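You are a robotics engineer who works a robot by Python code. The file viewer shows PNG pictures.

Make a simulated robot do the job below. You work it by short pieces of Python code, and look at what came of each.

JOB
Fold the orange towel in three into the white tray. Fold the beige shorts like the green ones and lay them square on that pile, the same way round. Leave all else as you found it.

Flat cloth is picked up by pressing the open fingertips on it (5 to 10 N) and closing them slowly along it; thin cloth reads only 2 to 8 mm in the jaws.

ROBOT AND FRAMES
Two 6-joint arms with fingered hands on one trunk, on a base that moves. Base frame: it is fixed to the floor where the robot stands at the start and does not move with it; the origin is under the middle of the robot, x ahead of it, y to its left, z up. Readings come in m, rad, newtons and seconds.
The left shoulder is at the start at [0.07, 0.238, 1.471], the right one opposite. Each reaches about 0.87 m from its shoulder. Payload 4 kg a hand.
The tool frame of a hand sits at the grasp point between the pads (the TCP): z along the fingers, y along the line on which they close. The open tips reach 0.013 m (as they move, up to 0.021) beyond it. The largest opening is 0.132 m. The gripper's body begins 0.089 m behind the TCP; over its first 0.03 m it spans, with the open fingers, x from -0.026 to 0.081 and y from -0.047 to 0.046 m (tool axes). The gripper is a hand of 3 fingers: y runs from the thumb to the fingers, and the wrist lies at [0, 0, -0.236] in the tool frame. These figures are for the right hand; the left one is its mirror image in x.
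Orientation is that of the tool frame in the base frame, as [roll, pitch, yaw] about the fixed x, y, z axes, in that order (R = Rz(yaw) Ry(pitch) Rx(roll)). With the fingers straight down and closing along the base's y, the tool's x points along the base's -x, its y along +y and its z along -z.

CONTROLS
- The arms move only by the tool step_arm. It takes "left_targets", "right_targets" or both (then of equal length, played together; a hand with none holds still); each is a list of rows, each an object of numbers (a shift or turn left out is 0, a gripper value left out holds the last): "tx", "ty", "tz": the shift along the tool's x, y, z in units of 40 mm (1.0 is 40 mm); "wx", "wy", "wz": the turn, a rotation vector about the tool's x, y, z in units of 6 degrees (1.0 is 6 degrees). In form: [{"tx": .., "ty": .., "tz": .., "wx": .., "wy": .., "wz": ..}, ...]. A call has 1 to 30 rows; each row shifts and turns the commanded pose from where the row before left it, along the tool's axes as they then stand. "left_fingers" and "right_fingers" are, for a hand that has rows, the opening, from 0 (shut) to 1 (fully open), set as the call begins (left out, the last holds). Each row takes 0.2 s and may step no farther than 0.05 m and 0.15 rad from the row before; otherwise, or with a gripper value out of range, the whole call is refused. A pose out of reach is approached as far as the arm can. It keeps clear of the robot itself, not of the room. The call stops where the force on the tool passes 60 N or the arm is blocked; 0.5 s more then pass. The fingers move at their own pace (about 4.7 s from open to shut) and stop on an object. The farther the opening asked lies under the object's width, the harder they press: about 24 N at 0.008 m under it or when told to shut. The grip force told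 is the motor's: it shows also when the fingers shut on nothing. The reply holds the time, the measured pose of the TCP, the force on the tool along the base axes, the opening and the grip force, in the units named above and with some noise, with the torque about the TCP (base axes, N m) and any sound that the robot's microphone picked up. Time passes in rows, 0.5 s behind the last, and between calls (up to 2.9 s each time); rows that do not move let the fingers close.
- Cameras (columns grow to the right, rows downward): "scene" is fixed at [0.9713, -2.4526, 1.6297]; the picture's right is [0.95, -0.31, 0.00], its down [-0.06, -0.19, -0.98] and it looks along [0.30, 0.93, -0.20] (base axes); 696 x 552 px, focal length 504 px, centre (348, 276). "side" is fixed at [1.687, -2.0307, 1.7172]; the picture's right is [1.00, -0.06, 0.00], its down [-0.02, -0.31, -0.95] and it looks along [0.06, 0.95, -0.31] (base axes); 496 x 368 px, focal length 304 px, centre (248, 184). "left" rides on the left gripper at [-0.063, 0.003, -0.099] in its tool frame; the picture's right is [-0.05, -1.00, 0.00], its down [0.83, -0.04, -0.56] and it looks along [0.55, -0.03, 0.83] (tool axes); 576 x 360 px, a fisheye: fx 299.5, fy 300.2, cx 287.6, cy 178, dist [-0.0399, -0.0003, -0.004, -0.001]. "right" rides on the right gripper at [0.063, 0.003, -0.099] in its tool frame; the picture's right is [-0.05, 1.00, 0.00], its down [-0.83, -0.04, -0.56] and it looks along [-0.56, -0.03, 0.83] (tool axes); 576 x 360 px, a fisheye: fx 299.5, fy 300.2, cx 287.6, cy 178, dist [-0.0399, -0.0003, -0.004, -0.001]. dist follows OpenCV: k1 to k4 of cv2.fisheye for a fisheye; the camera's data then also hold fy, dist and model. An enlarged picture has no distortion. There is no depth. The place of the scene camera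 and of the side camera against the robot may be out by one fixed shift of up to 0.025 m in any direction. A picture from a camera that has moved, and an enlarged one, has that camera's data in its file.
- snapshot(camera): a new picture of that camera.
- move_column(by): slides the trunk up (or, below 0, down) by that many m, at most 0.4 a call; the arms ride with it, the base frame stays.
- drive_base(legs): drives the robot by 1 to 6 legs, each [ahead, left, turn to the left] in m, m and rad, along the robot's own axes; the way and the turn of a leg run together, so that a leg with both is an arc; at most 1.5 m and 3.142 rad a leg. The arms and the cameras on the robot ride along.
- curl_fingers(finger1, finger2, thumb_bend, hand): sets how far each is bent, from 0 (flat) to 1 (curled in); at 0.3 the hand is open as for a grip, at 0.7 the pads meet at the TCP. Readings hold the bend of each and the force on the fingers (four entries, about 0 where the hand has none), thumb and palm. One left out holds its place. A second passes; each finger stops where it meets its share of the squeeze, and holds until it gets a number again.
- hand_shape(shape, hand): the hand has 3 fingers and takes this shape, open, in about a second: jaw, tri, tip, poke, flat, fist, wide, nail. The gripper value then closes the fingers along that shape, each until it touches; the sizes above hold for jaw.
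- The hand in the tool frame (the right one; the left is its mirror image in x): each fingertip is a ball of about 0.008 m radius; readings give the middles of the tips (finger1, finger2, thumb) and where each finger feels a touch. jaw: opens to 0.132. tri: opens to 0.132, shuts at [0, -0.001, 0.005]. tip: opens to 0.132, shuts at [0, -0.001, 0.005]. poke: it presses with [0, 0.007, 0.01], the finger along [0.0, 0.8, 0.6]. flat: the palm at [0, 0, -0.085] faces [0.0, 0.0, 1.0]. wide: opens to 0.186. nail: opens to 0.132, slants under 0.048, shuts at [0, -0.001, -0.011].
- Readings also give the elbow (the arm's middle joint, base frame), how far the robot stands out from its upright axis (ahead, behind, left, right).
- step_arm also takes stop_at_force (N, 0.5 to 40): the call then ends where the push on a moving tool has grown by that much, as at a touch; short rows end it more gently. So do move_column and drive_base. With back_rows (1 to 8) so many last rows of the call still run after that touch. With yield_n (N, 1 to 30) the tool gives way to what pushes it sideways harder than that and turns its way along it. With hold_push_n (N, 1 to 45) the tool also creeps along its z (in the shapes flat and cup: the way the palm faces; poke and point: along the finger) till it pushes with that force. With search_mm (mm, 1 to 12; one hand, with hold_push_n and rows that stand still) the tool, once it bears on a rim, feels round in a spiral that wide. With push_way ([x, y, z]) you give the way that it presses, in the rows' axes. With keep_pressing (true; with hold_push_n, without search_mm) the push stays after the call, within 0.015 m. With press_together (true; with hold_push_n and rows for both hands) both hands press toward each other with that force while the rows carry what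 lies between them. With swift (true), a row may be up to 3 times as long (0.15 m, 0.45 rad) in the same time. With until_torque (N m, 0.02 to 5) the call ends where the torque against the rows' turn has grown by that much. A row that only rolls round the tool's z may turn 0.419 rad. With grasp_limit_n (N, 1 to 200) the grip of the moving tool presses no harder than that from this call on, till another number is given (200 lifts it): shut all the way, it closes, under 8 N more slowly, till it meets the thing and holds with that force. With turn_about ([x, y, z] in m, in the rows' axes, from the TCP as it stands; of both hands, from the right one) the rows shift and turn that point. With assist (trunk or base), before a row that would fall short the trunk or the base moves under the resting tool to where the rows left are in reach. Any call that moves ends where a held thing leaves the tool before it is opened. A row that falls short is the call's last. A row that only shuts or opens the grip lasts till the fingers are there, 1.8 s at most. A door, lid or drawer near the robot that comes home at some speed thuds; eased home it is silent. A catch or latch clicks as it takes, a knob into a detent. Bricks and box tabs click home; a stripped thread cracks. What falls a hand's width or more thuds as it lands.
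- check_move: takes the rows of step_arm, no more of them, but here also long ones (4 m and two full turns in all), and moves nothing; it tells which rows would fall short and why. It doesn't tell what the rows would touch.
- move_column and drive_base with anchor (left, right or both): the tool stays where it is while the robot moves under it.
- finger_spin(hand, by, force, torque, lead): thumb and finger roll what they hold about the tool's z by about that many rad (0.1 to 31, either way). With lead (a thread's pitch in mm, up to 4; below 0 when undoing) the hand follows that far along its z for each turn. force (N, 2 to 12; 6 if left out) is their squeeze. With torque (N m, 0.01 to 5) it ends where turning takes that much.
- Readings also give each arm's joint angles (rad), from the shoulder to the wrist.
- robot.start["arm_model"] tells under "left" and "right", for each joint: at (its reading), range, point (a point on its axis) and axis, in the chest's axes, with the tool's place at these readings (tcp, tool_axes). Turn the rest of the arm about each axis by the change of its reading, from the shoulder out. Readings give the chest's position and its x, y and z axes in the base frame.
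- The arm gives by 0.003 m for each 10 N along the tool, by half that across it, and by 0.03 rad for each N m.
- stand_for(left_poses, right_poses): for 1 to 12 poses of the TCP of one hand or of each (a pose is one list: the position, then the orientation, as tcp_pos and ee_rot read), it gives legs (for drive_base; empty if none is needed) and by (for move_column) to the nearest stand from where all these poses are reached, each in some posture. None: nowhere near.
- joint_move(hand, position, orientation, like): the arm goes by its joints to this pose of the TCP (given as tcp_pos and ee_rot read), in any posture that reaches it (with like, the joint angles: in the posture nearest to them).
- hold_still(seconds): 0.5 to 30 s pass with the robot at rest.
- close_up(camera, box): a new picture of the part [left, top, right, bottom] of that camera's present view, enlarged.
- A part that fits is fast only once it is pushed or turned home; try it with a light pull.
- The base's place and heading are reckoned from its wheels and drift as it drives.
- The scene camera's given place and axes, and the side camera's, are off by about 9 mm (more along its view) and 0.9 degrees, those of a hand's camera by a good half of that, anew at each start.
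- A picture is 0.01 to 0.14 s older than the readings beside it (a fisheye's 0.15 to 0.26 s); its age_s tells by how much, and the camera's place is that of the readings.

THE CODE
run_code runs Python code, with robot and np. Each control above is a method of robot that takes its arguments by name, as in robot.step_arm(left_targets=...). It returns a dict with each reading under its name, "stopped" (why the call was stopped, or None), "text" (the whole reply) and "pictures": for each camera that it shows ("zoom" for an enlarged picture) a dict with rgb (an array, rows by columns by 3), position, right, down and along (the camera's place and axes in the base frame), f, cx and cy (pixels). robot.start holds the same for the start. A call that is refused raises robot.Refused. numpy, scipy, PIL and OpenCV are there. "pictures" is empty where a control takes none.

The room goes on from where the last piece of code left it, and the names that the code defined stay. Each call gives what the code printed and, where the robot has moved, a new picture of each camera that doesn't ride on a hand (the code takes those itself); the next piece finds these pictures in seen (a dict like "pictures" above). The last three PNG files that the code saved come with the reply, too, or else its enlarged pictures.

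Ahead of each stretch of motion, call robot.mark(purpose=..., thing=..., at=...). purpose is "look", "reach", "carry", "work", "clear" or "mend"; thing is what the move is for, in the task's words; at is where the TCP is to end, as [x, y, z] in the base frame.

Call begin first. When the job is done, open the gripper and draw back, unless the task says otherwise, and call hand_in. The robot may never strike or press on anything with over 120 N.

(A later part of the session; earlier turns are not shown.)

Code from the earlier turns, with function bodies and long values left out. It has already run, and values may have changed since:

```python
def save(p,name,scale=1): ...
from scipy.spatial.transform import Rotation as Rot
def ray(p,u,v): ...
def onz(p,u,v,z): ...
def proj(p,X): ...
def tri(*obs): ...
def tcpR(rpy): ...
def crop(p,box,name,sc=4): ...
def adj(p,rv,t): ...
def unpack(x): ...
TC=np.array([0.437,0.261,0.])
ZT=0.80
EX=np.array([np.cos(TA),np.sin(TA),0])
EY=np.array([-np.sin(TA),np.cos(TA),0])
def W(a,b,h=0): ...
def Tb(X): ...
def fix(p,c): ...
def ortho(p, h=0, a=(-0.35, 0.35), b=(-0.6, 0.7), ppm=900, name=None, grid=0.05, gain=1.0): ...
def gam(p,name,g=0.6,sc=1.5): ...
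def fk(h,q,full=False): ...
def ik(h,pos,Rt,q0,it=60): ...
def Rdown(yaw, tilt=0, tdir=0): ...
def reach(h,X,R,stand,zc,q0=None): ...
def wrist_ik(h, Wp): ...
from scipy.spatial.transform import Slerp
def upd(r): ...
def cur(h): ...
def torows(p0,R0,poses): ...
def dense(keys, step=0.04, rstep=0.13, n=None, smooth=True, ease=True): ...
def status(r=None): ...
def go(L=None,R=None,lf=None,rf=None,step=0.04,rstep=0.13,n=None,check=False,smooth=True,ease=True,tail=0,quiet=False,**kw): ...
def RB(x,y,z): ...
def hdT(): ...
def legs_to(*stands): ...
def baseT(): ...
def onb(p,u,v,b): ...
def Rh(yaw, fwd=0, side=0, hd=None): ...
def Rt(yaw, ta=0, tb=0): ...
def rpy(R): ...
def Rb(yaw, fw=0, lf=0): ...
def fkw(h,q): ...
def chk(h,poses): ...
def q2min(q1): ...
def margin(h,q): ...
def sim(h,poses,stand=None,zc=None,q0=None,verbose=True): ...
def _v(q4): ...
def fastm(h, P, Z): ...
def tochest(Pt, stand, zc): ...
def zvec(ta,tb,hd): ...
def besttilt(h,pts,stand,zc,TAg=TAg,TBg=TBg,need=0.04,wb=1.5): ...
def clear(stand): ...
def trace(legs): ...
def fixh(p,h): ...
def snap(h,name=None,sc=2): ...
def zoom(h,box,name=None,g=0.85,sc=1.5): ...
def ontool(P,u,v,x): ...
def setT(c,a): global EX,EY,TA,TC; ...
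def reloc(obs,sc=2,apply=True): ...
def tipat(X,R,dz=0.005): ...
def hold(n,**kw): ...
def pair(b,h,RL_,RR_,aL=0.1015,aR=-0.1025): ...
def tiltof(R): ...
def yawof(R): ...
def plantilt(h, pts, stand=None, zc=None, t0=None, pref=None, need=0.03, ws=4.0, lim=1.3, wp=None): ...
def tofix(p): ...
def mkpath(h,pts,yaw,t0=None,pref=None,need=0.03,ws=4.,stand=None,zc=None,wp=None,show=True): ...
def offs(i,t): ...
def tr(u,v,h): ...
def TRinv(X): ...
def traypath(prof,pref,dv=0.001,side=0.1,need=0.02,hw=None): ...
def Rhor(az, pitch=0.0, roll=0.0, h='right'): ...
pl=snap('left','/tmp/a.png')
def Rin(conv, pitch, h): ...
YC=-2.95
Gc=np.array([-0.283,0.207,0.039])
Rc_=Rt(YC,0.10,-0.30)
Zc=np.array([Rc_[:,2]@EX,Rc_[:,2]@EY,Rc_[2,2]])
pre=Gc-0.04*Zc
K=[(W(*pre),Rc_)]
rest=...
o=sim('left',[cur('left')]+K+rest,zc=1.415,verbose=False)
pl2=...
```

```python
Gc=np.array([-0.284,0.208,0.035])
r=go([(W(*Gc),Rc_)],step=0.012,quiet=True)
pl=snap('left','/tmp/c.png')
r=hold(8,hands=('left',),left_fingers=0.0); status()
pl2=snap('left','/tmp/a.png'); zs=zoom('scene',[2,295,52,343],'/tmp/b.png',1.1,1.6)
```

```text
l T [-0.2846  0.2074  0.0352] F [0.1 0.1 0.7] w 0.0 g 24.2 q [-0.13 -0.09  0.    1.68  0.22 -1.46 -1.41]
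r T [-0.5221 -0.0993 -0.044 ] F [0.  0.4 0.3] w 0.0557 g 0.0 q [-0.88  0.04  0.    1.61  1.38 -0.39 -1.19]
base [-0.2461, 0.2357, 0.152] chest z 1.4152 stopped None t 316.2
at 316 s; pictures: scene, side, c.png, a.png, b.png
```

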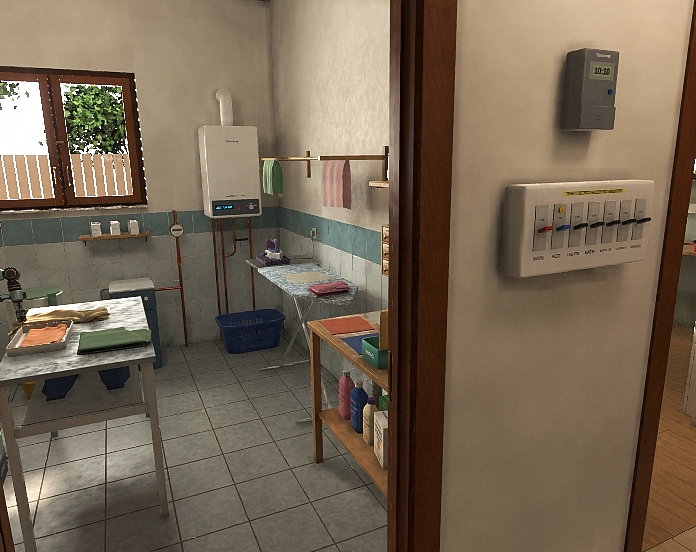

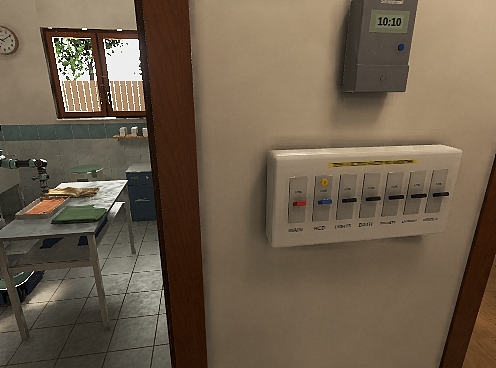

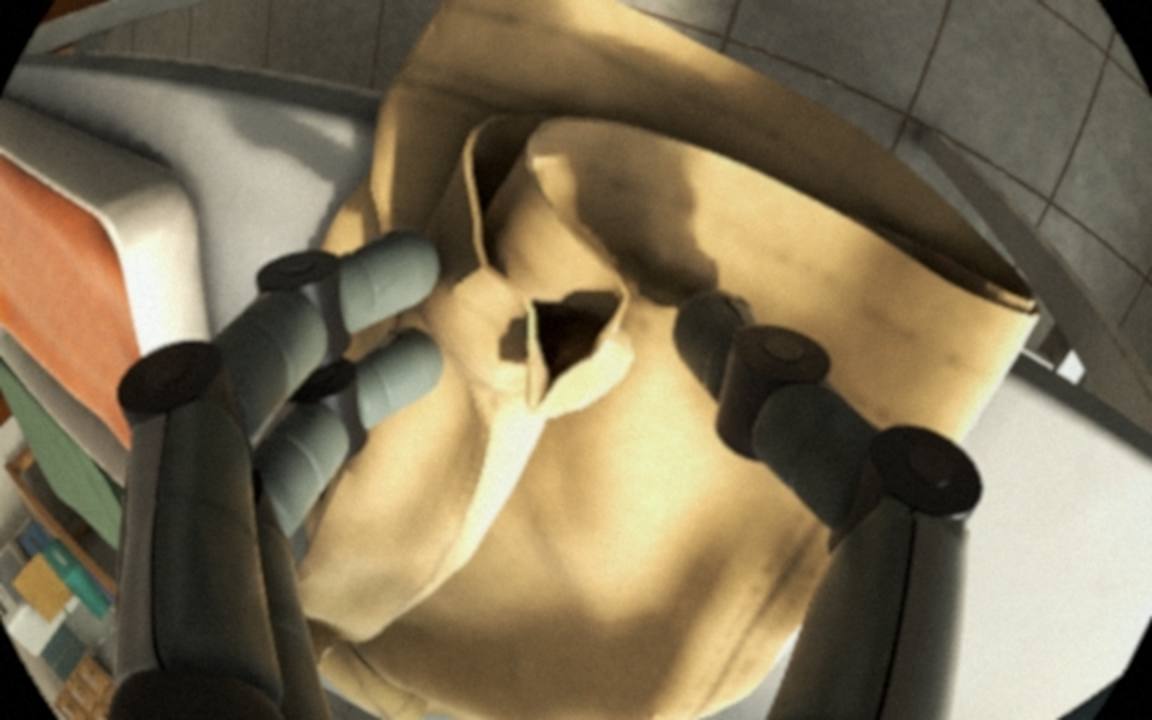

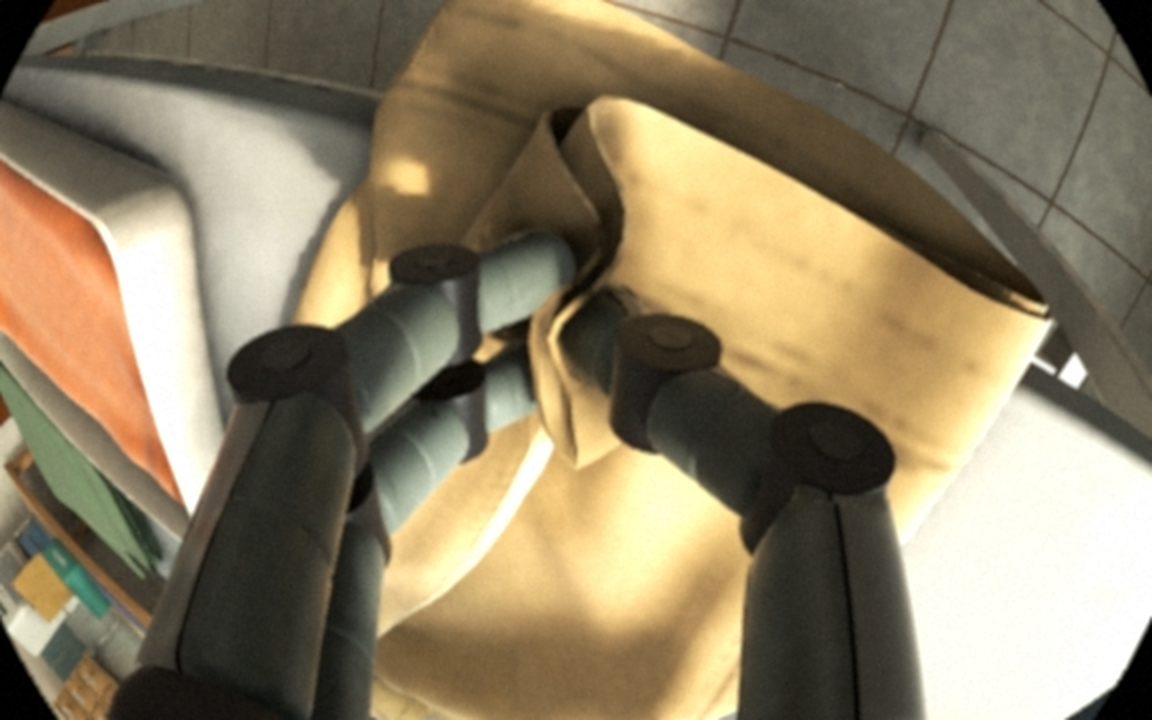

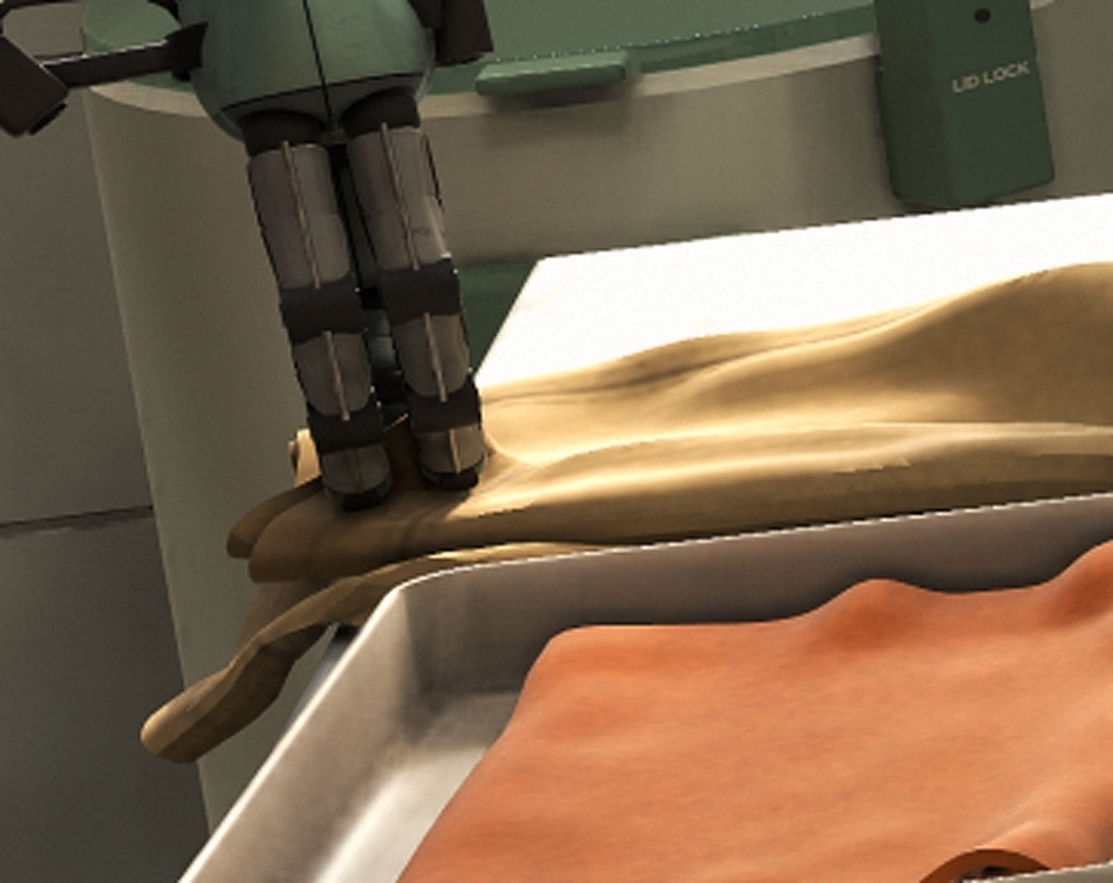

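```python
K=[(W(-0.297,0.222,0.09),Rt(-3.3,0.2,-0.27)),(W(-0.328,0.30,0.162),Rt(-3.7,0.38,-0.2))]
r=go(K,check=True)
if 'fall short' not in r['text']:
    robot.mark(purpose='mend',thing='beige shorts',at=[float(x) for x in W(-0.333,0.172,0.024)])
    r=go(K,step=0.018,rstep=0.08)
pl=snap('left','/tmp/a.png'); zs=zoom('scene',[0,275,120,345],'/tmp/b.png',1.1,1.6); zd=zoom('side',[20,160,110,210],'/tmp/c.png',1.1,2.2)
```

```text
8 rows: every row is in reach
left fingertips at the last pose, as now bent (base frame): [[0.058, 0.52, 0.951], [0.078, 0.512, 0.961], [0.073, 0.529, 0.957]]
left err [ 0.1  1.1 -0.4] rot 0.004
l T [-0.3277  0.3011  0.1616] F [ 0.1  0.3 -0.8] w 0.0 g 24.3 q [-0.47  0.32  0.    2.31  0.4  -1.4  -1.9 ]
r T [-0.5224 -0.099  -0.0439] F [-0.1  0.4  0.2] w 0.0557 g 0.1 q [-0.88  0.04  0.    1.61  1.38 -0.39 -1.19]
base [-0.2461, 0.2357, 0.152] chest z 1.4152 stopped None t 319.1
at 319 s; pictures: scene, side, a.png, b.png, c.png
```

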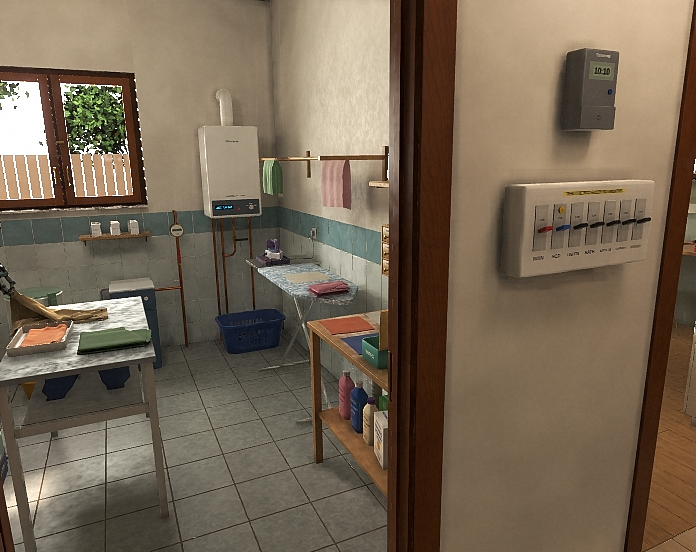

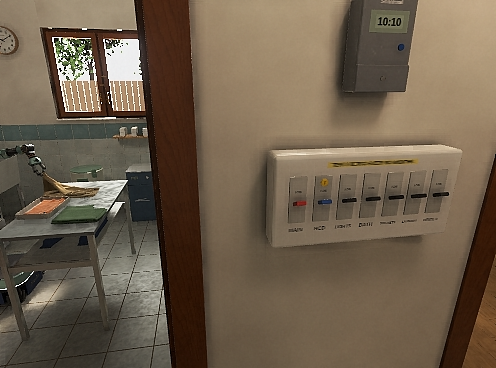

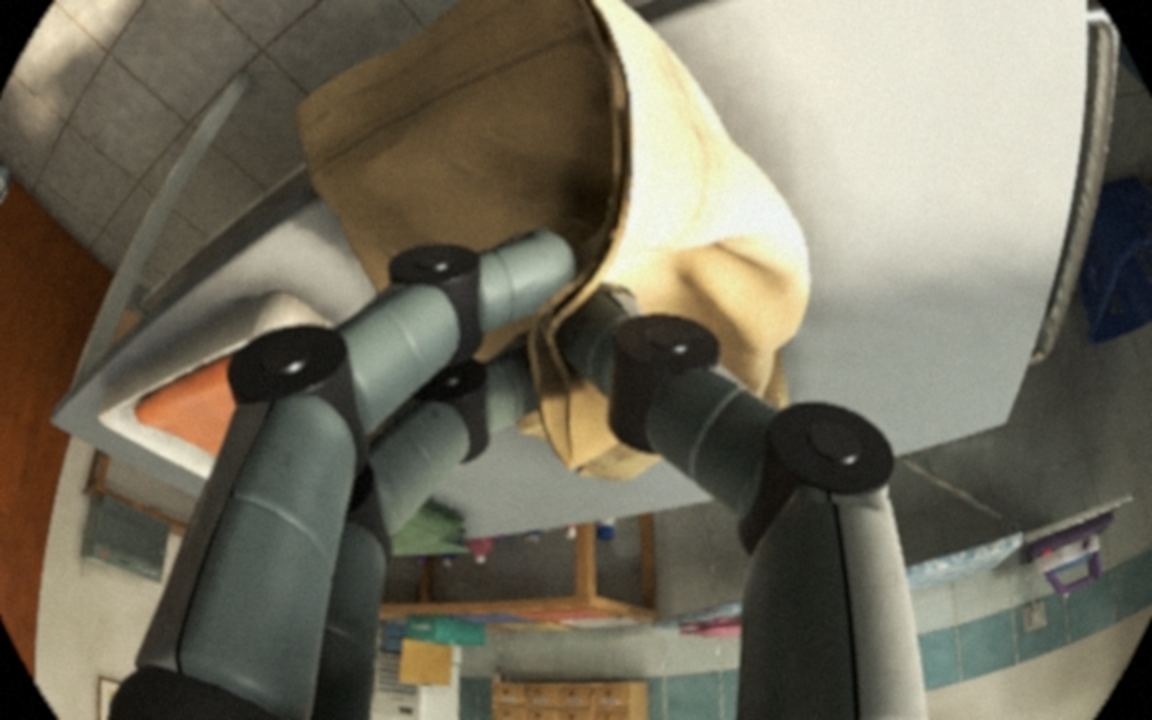

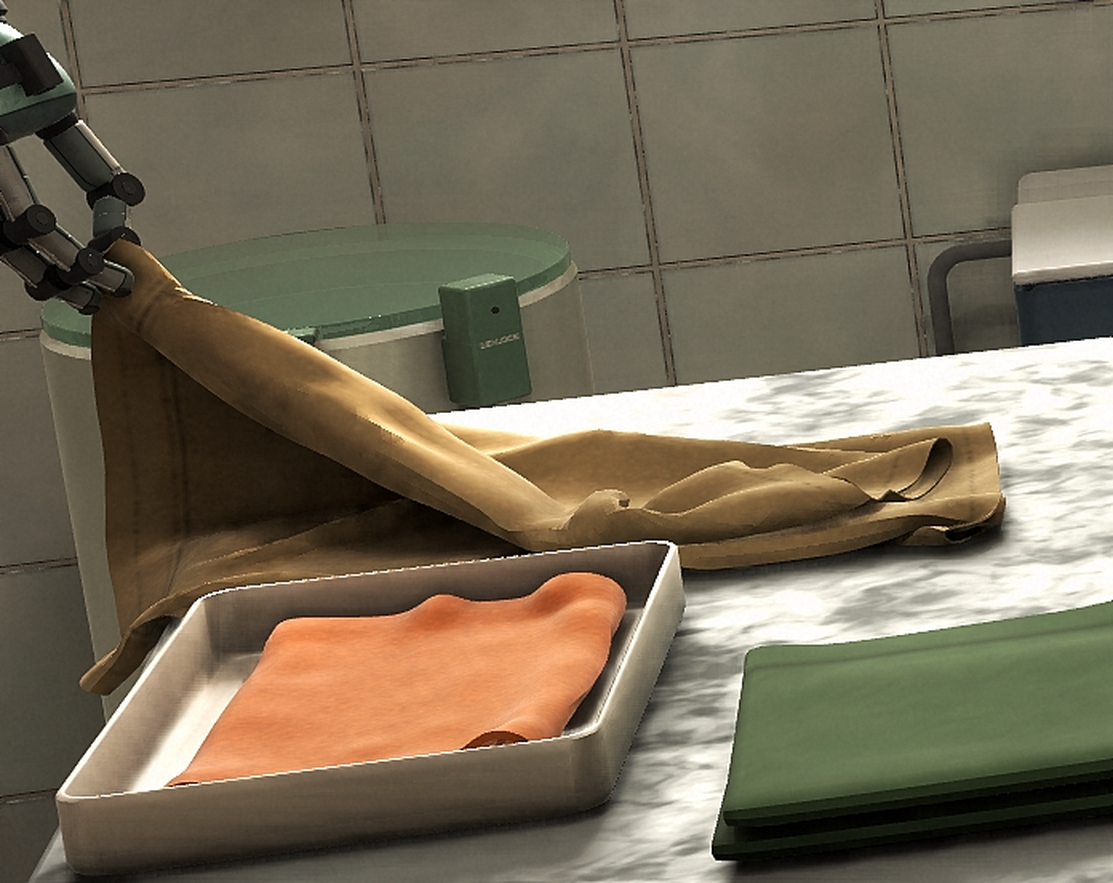

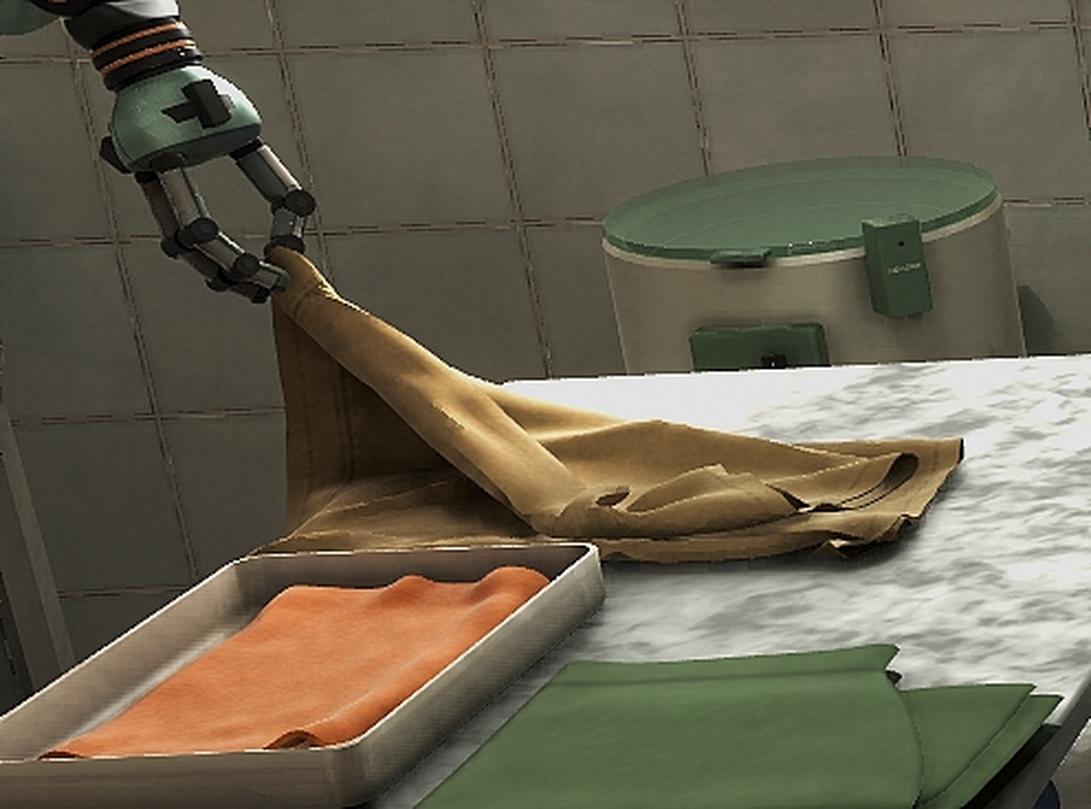

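```python
X,res=tri((pl,299/2,108/2),(tofix(zs),82/1.6,683/1.6)); c2=Tb(X); print('C2',c2.round(3),res)
bt_=c2[1]+0.022
K=[(W(-0.330,0.245,0.142),Rt(-3.9,0.45,-0.30)),(W(-0.331,bt_+0.026,0.092),Rt(-4.05,0.50,-0.43)),(W(-0.331,bt_+0.004,0.048),Rt(-4.1,0.52,-0.48)),(W(-0.331,bt_,0.022),Rt(-4.1,0.52,-0.49))]
r=go(K,check=True)
if 'fall short' not in r['text'] and abs(c2[1]-0.15)<0.015:
    r=go(K,step=0.02,rstep=0.08)
pl=snap('left','/tmp/a.png'); zs=zoom('scene',[0,285,70,345],'/tmp/b.png',1.1,1.6); zd=zoom('side',[20,160,110,210],'/tmp/c.png',1.1,2.2)
```

```text
C2 [-0.342  0.147 -0.029] [0.0006, 0.0006]
7 rows: every row is in reach
left fingertips at the last pose, as now bent (base frame): [[0.077, 0.391, 0.809], [0.089, 0.378, 0.826], [0.092, 0.394, 0.82]]
left err [-0.5 -1.   0.5] rot 0.004
l T [-0.3317  0.1679  0.0225] F [-0.2  0.4  0.7] w 0.0 g 24.0 q [-0.5  -0.1   0.    1.78  0.57 -0.84 -2.9 ]
r T [-0.5225 -0.0993 -0.0439] F [-0.2  0.5  0.3] w 0.0557 g 0.2 q [-0.88  0.04  0.    1.61  1.38 -0.39 -1.19]
base [-0.2461, 0.2357, 0.152] chest z 1.4152 stopped None t 322.0
at 322 s; pictures: scene, side, a.png, b.png, c.png
```

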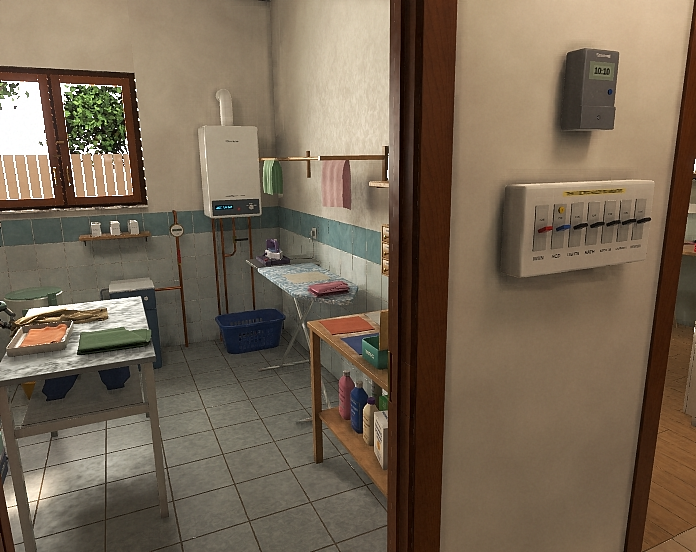

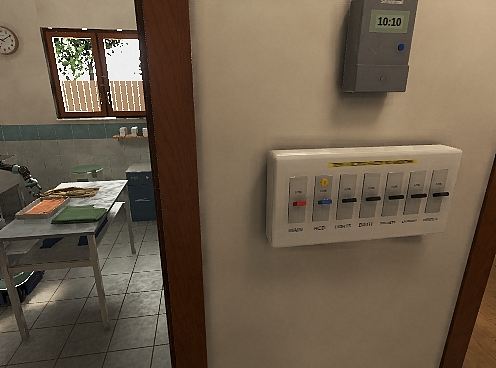

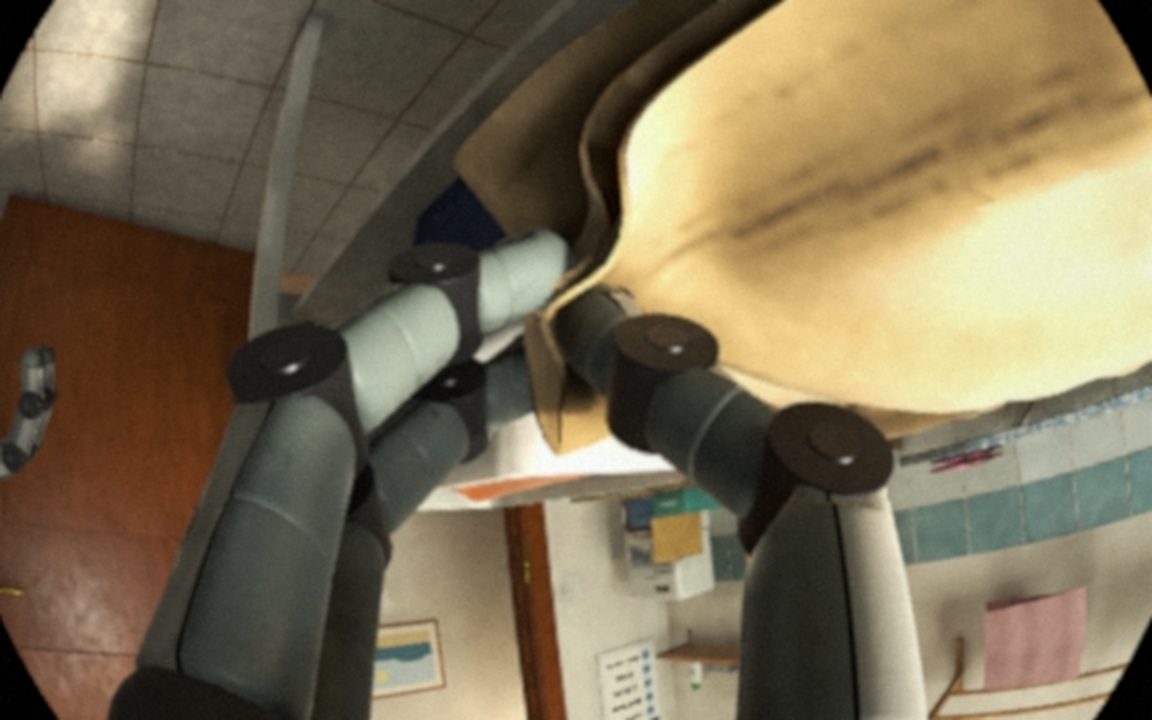

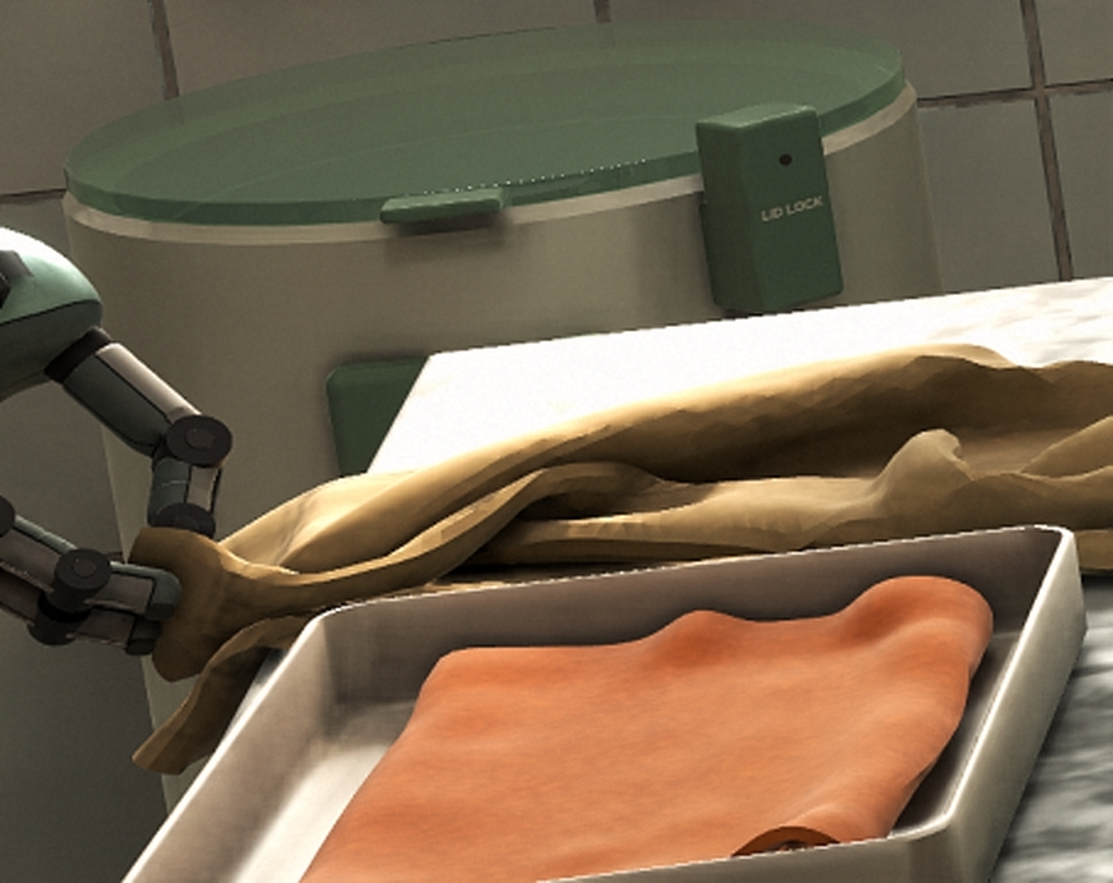

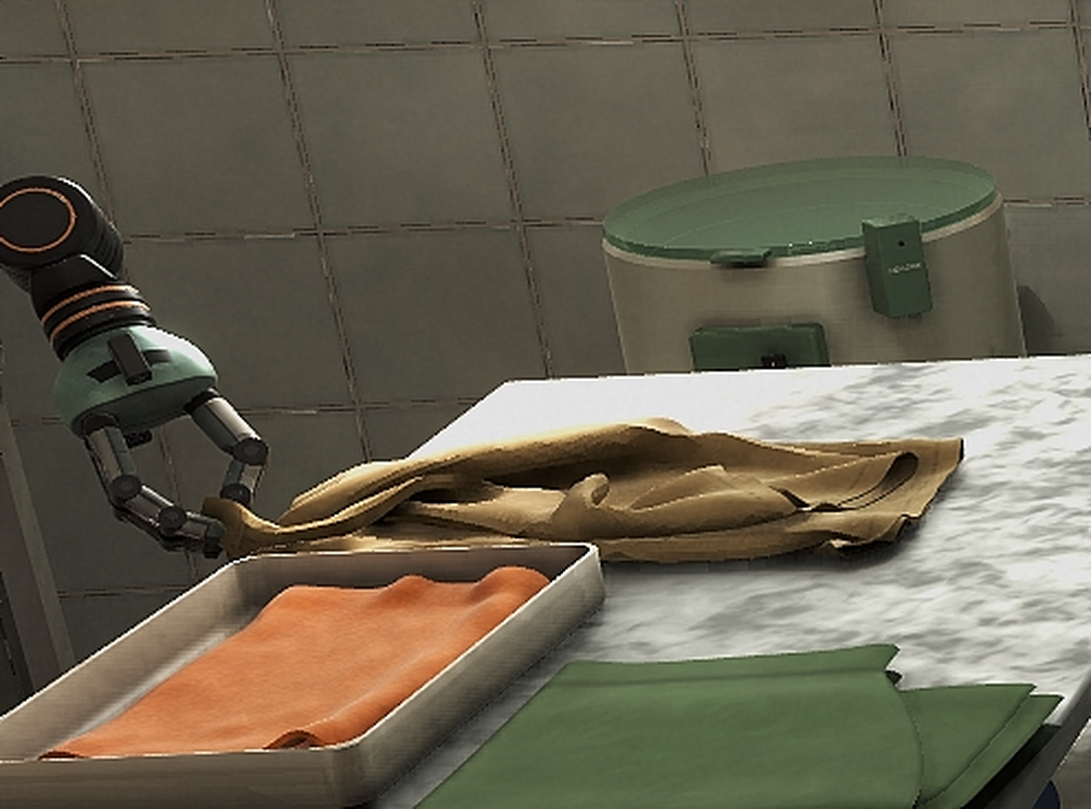

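```python
pL,RL=cur('left')
K=[(W(-0.362,0.172,0.026),RL),(W(-0.41,0.205,0.045),Rt(-3.6,0.55,-0.42))]
sim('left',K)
r=go(K,check=True)
if 'fall short' not in r['text']:
    robot.mark(purpose='clear',thing='beige shorts',at=[float(x) for x in K[-1][0]])
    r=hold(6,hands=('left',),left_fingers=0.5)
    r=go(K,step=0.02,rstep=0.12)
pl=snap('left','/tmp/a.png'); zs=zoom('scene',[0,295,50,345],'/tmp/b.png',1.1,1.6)
```

```text
l [-0.36  0.17  0.03] e 0.000 q [-0.6  -0.09  0.    1.85  0.61 -0.83 -2.93] m 0.06 j1 elbow [-0.76  0.27  0.33]
l [-0.41  0.21  0.05] e 0.000 q [-0.78 -0.02  0.    2.    0.61 -0.74 -2.41] m 0.13 j1 elbow [-0.82  0.29  0.36]
6 rows: every row is in reach
left fingertips at the last pose, as now bent (base frame): [[-0.007, 0.41, 0.833], [0.011, 0.407, 0.849], [0.006, 0.421, 0.84]]
left err [-0.1 -0.1 -0.3] rot 0.006
l T [-0.4101  0.2049  0.0447] F [-0.2 -0.1  0.5] w 0.0658 g 0.1 q [-0.78 -0.03  0.    1.98  0.61 -0.74 -2.42]
r T [-0.5227 -0.0992 -0.0438] F [-0.1  0.4  0.4] w 0.0557 g 0.0 q [-0.88  0.04  0.    1.61  1.38 -0.39 -1.19]
base [-0.2461, 0.2357, 0.152] chest z 1.4152 stopped None t 326.1
at 326 s; pictures: scene, side, a.png, b.png
```

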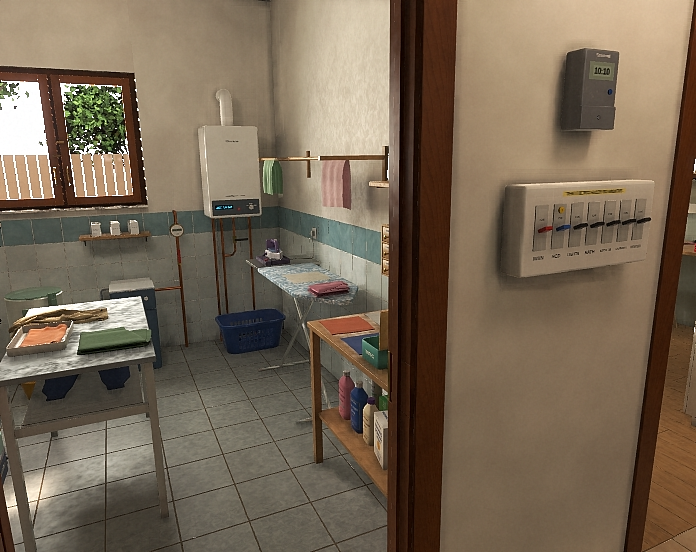

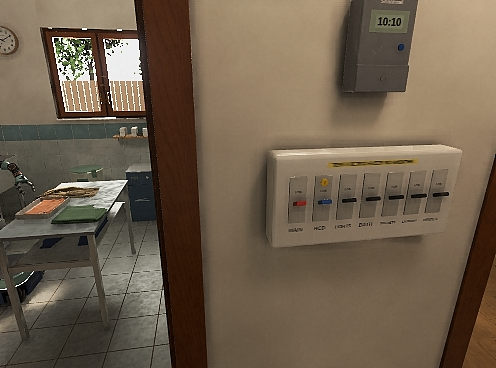

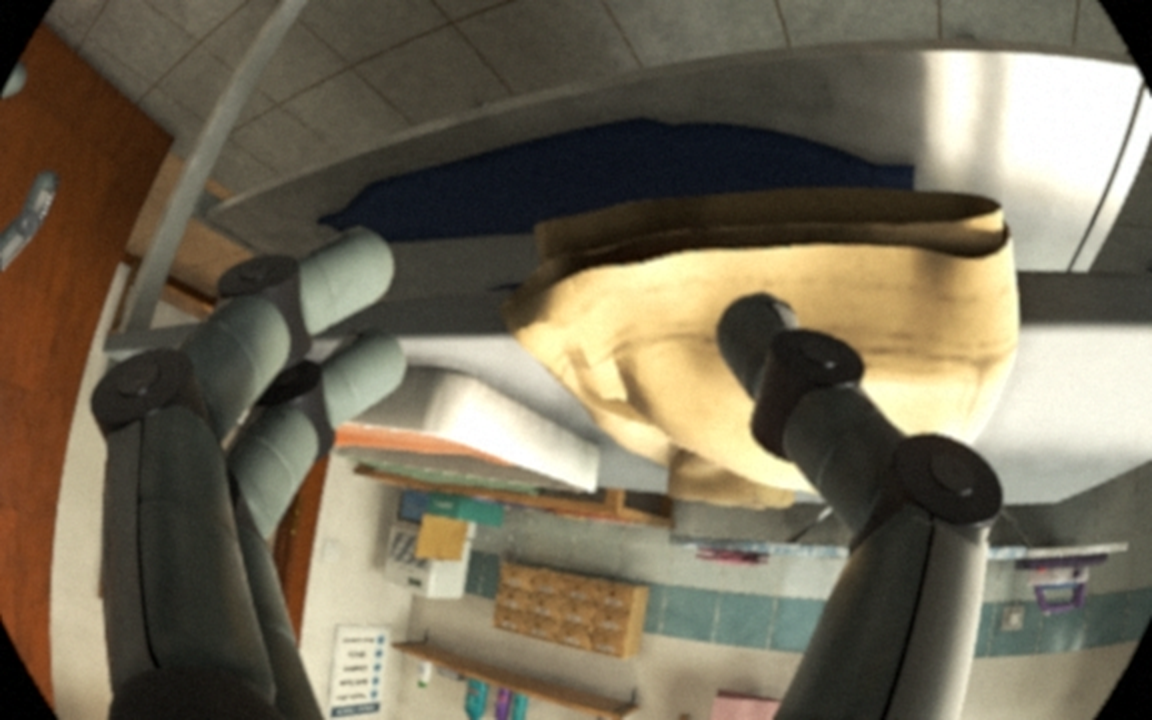

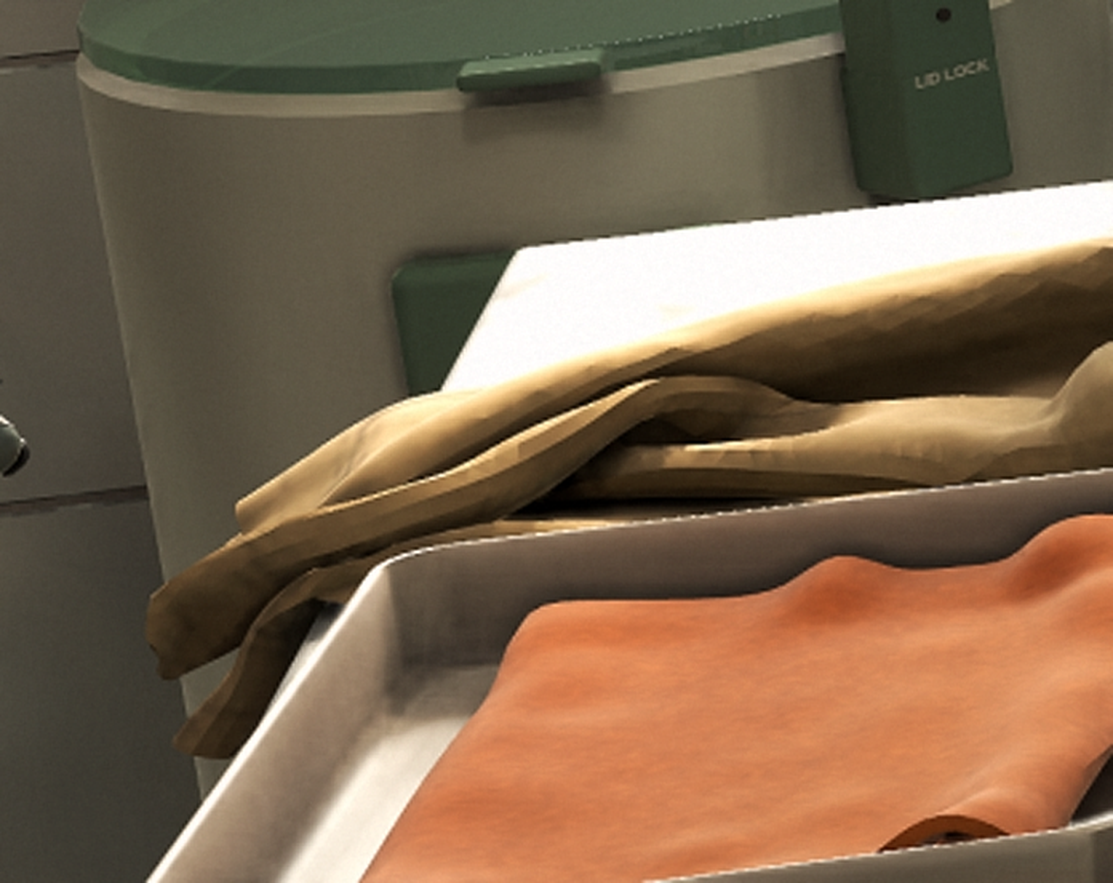

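```python
a_=tofix(zs)
for nm,u0,u1 in [('C1',(503,312),(148,622)),('C2',(537,226),(174,744)),('fold top',(975,255),(237,503))]:
    X,res=tri((pl,u0[0]/2,u0[1]/2),(a_,u1[0]/1.6,u1[1]/1.6)); print(nm,Tb(X).round(3),res)
def ona(p,u,v,a):
    o,d=ray(p,u,v); return Tb(o+d*((a-(o-TC)@EX)/(d@EX)))
for nm,u0 in [('fold apex',(1007,230)),('low edge near fold',(960,193)),('up edge near fold',(940,248)),('low mid',(750,193)),('up mid',(750,246)),('low near c',(600,212)),('up near c',(600,266))]:
    print(nm,[ona(pl,u0[0]/2,u0[1]/2,a).round(3) for a in (-0.335,-0.345)])
print('table edge',Tb(onz(pl,1100/2,325/2,ZT)).round(3),Tb(onz(pl,450/2,337/2,ZT)).round(3),'lower edge',ona(pl,1100/2,273/2,-0.30).round(3))
zl=zoom('left',[230,70,530,250],'/tmp/a.png',1.3,1.8)
```

```text
C1 [-0.338  0.134  0.005] [0.0001, 0.0001]
C2 [-0.337  0.14  -0.033] [0.0009, 0.0009]
fold top [-0.342  0.3   -0.009] [0.0003, 0.0003]
fold apex [array([-0.335,  0.315, -0.022]), array([-0.345,  0.311, -0.016])]
low edge near fold [array([-0.335,  0.299, -0.036]), array([-0.345,  0.297, -0.03 ])]
up edge near fold [array([-0.335,  0.289, -0.015]), array([-0.345,  0.287, -0.01 ])]
low mid [array([-0.335,  0.224, -0.039]), array([-0.345,  0.226, -0.032])]
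up mid [array([-0.335,  0.225, -0.018]), array([-0.345,  0.227, -0.012])]
low near c [array([-0.335,  0.167, -0.037]), array([-0.345,  0.172, -0.03 ])]
up near c [array([-0.335,  0.17 , -0.013]), array([-0.345,  0.176, -0.008])]
table edge [-0.31   0.357  0.   ] [-0.302  0.079  0.   ] lower edge [-0.3    0.367 -0.026]
at 326 s; pictures: a.png
```

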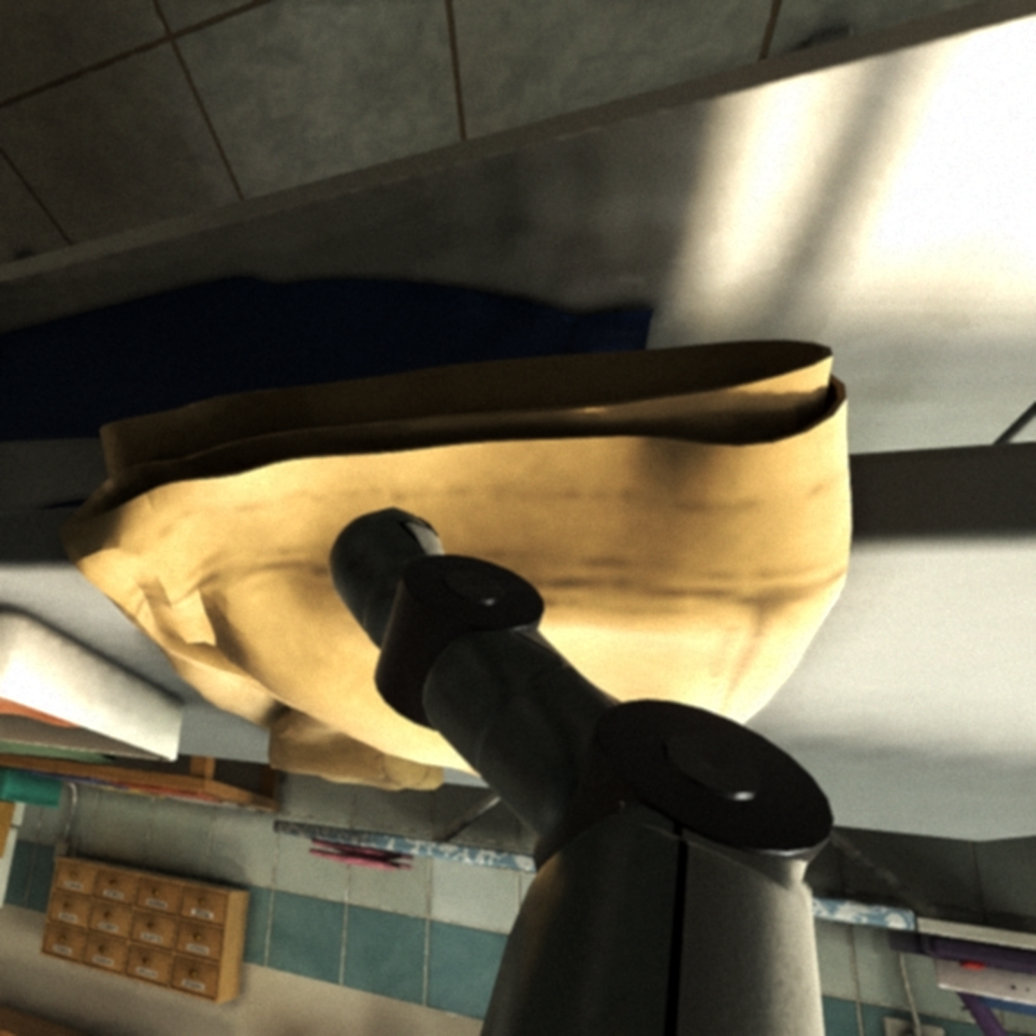

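```python
st=(-0.70,0.228,0); CV=0.58; PI_=0.16
RgL,RgR=Rin(CV,PI_,'left'),Rin(CV,PI_,'right')
for h,R,b in (('left',RgL,0.295),('right',RgR,0.161)):
    sim(h,[(W(-0.39,b,-0.002),R),(W(-0.312,b,-0.003),R),(W(-0.333,b,0.003),R)],stand=st,q0=[-0.6,0,0,1.3,0.5,-0.3,0] if h=='left' else None)
robot.mark(purpose='reach',thing='beige shorts',at=[float(x) for x in W(-0.333,0.161,0.003)])
r=upd(robot.drive_base(legs=legs_to(st))); status(); print(baseT())
pl=snap('left','/tmp/a.png')
```

```text
l [-0.39  0.3  -0.  ] e 0.000 q [-0.45 -0.08  0.    1.05  2.35 -0.9  -2.78] m 0.07 j1 elbow [-0.74  0.44  0.31]
l [-0.31  0.3  -0.  ] e 0.000 q [-0.27 -0.08  0.    0.95  2.32 -0.83 -2.71] m 0.07 j1 elbow [-0.68  0.44  0.3 ]
l [-0.33  0.3   0.  ] e 0.000 q [-0.34 -0.08  0.    1.03  2.3  -0.83 -2.7 ] m 0.07 j1 elbow [-0.71  0.44  0.3 ]
r [-0.39  0.16 -0.  ] e 0.000 q [-0.45 -0.09  0.    1.05  2.35 -0.9  -2.78] m 0.06 j1 elbow [-0.74  0.02  0.31]
r [-0.31  0.16 -0.  ] e 0.000 q [-0.27 -0.08  0.    0.95  2.31 -0.83 -2.71] m 0.07 j1 elbow [-0.68  0.02  0.3 ]
r [-0.33  0.16  0.  ] e 0.000 q [-0.34 -0.09  0.    1.03  2.3  -0.83 -2.7 ] m 0.06 j1 elbow [-0.71  0.02  0.3 ]
l T [-0.4285  0.3697  0.0445] F [-0.3  0.3  0.5] w 0.0658 g 0.0 q [-0.78 -0.03  0.    1.98  0.61 -0.74 -2.42]
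r T [-0.5417  0.0659 -0.0437] F [0.  0.6 0.2] w 0.0557 g 0.0 q [-0.88  0.04  0.    1.61  1.38 -0.39 -1.19]
base [-0.2921, 0.397, 0.143] chest z 1.4152 stopped None t 328.0
[-0.7016  0.231  -0.0049]
at 328 s; pictures: scene, side, a.png
```

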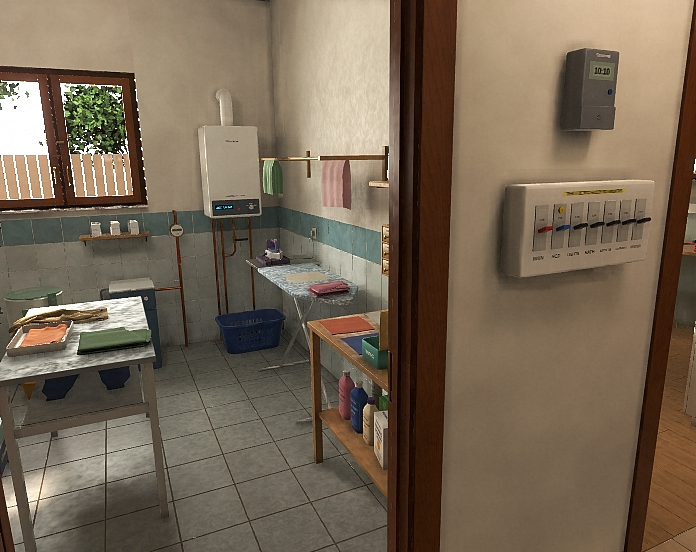

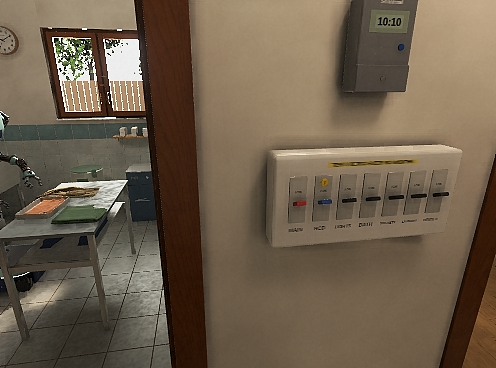

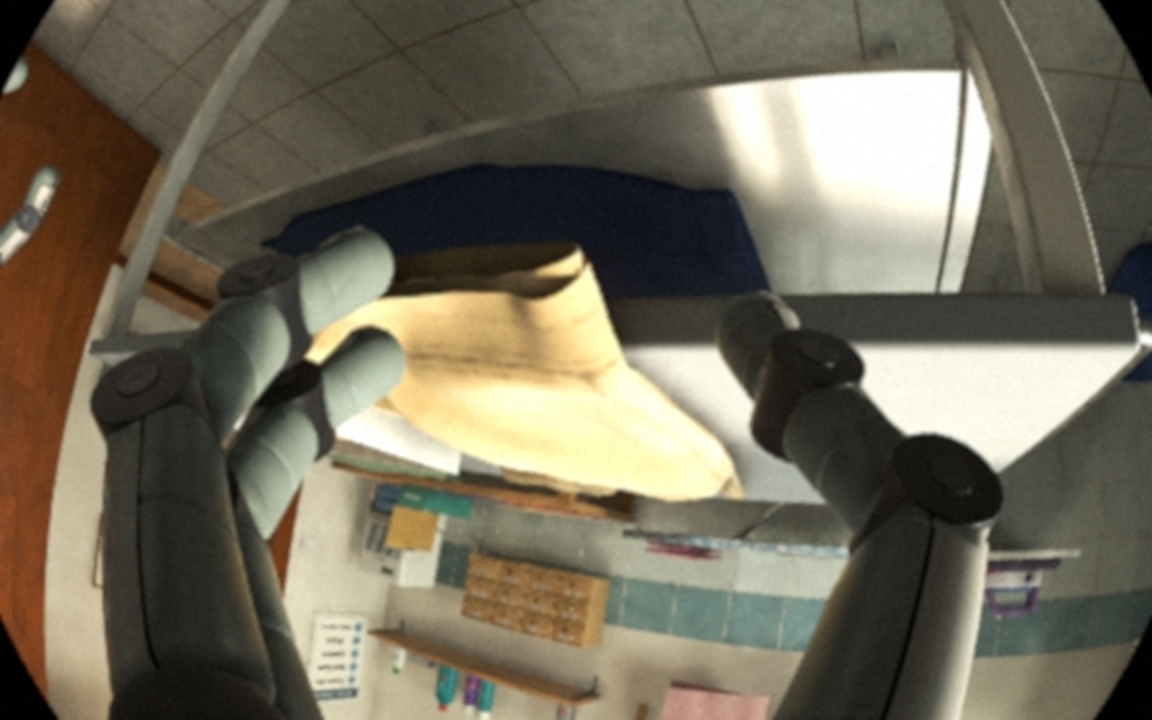

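```python
KL=[(W(-0.42,0.335,0.025),Rt(-2.5,0.85,-0.58)),(W(-0.39,0.30,-0.002),RgL)]
KR=[(W(-0.46,0.115,-0.02),Slerp([0,1],Rot.from_matrix([cur('right')[1],RgR]))(0.5).as_matrix()),(W(-0.39,0.158,-0.002),RgR)]
print(yawof(RgL),tiltof(RgL))
KL[0]=(KL[0][0],Slerp([0,1],Rot.from_matrix([cur('left')[1],RgL]))(0.5).as_matrix()); print(tiltof(KL[0][1]),yawof(KL[0][1]))
sim('left',KL); sim('right',KR)
r=go(KL,KR,check=True,rstep=0.12)
```

```text
-2.1507963267948966 [ 1.18007843 -0.77315016]
[ 0.77307638 -0.73868789] -2.9552236896373545
l [-0.42  0.34  0.03] e 0.000 q [-0.69  0.03  0.    1.64  1.57 -0.65 -2.57] m 0.18 j1 elbow [-0.81  0.48  0.35]
l [-0.39  0.3  -0.  ] e 0.000 q [-0.45 -0.08  0.    1.05  2.36 -0.9  -2.78] m 0.07 j1 elbow [-0.74  0.44  0.31]
r [-0.46  0.12 -0.02] e 0.000 q [-0.73 -0.05  0.    1.43  2.06 -0.53 -2.19] m 0.10 j1 elbow [-0.82  0.01  0.35]
r [-0.39  0.16 -0.  ] e 0.000 q [-0.44 -0.08  0.    1.05  2.34 -0.9  -2.77] m 0.07 j1 elbow [-0.74  0.02  0.31]
14 rows: every row is in reach
left fingertips at the last pose, as now bent (base frame): [[0.012, 0.494, 0.837], [0.022, 0.516, 0.837], [0.004, 0.511, 0.756]]
right fingertips at the last pose, as now bent (base frame): [[0.028, 0.385, 0.832], [0.044, 0.368, 0.832], [0.026, 0.368, 0.76]]
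at 328 s; pictures: scene, side
```

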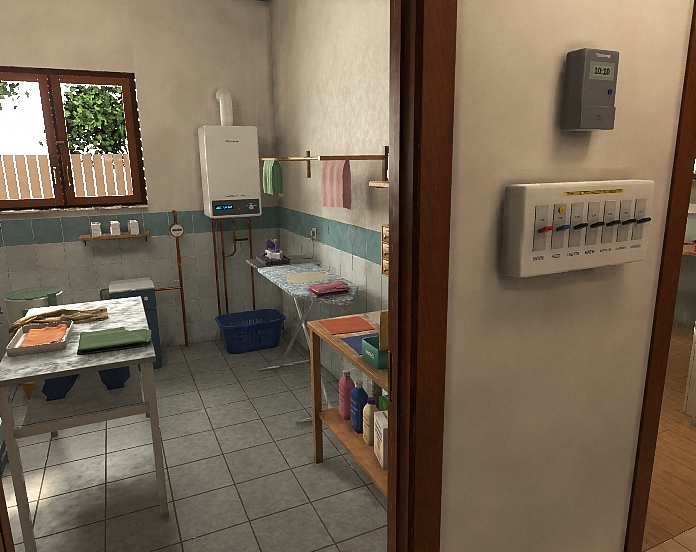

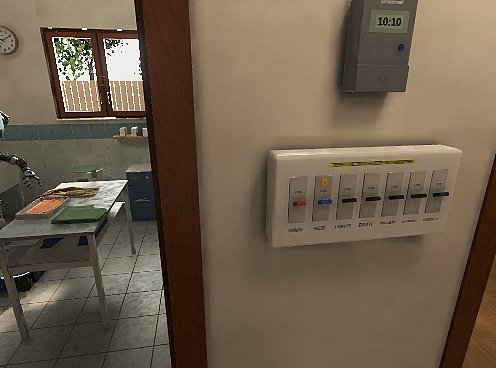

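```python
r=go(KL,KR,lf=0.62,rf=0.62,step=0.03,rstep=0.12)
pl2=snap('left','/tmp/a.png'); pr=snap('right','/tmp/b.png'); zd=zoom('side',[5,165,75,220],'/tmp/c.png',1.0,2.2)
```

```text
left err [ 1.2 -1.7  0.5] rot 0.005
right err [ 0.6 -0.7 -0.4] rot 0.004
l T [-0.389   0.2981 -0.0015] F [-0.6  0.5  0.7] w 0.0803 g 0.1 q [-0.43 -0.08  0.    1.03  2.36 -0.91 -2.79]
r T [-0.3895  0.1572 -0.0024] F [0.  0.6 0.4] w 0.08 g 0.1 q [-0.43 -0.07  0.    1.03  2.36 -0.91 -2.78]
base [-0.2921, 0.397, 0.143] chest z 1.4152 stopped None t 331.4
at 331 s; pictures: scene, side, a.png, b.png, c.png
```

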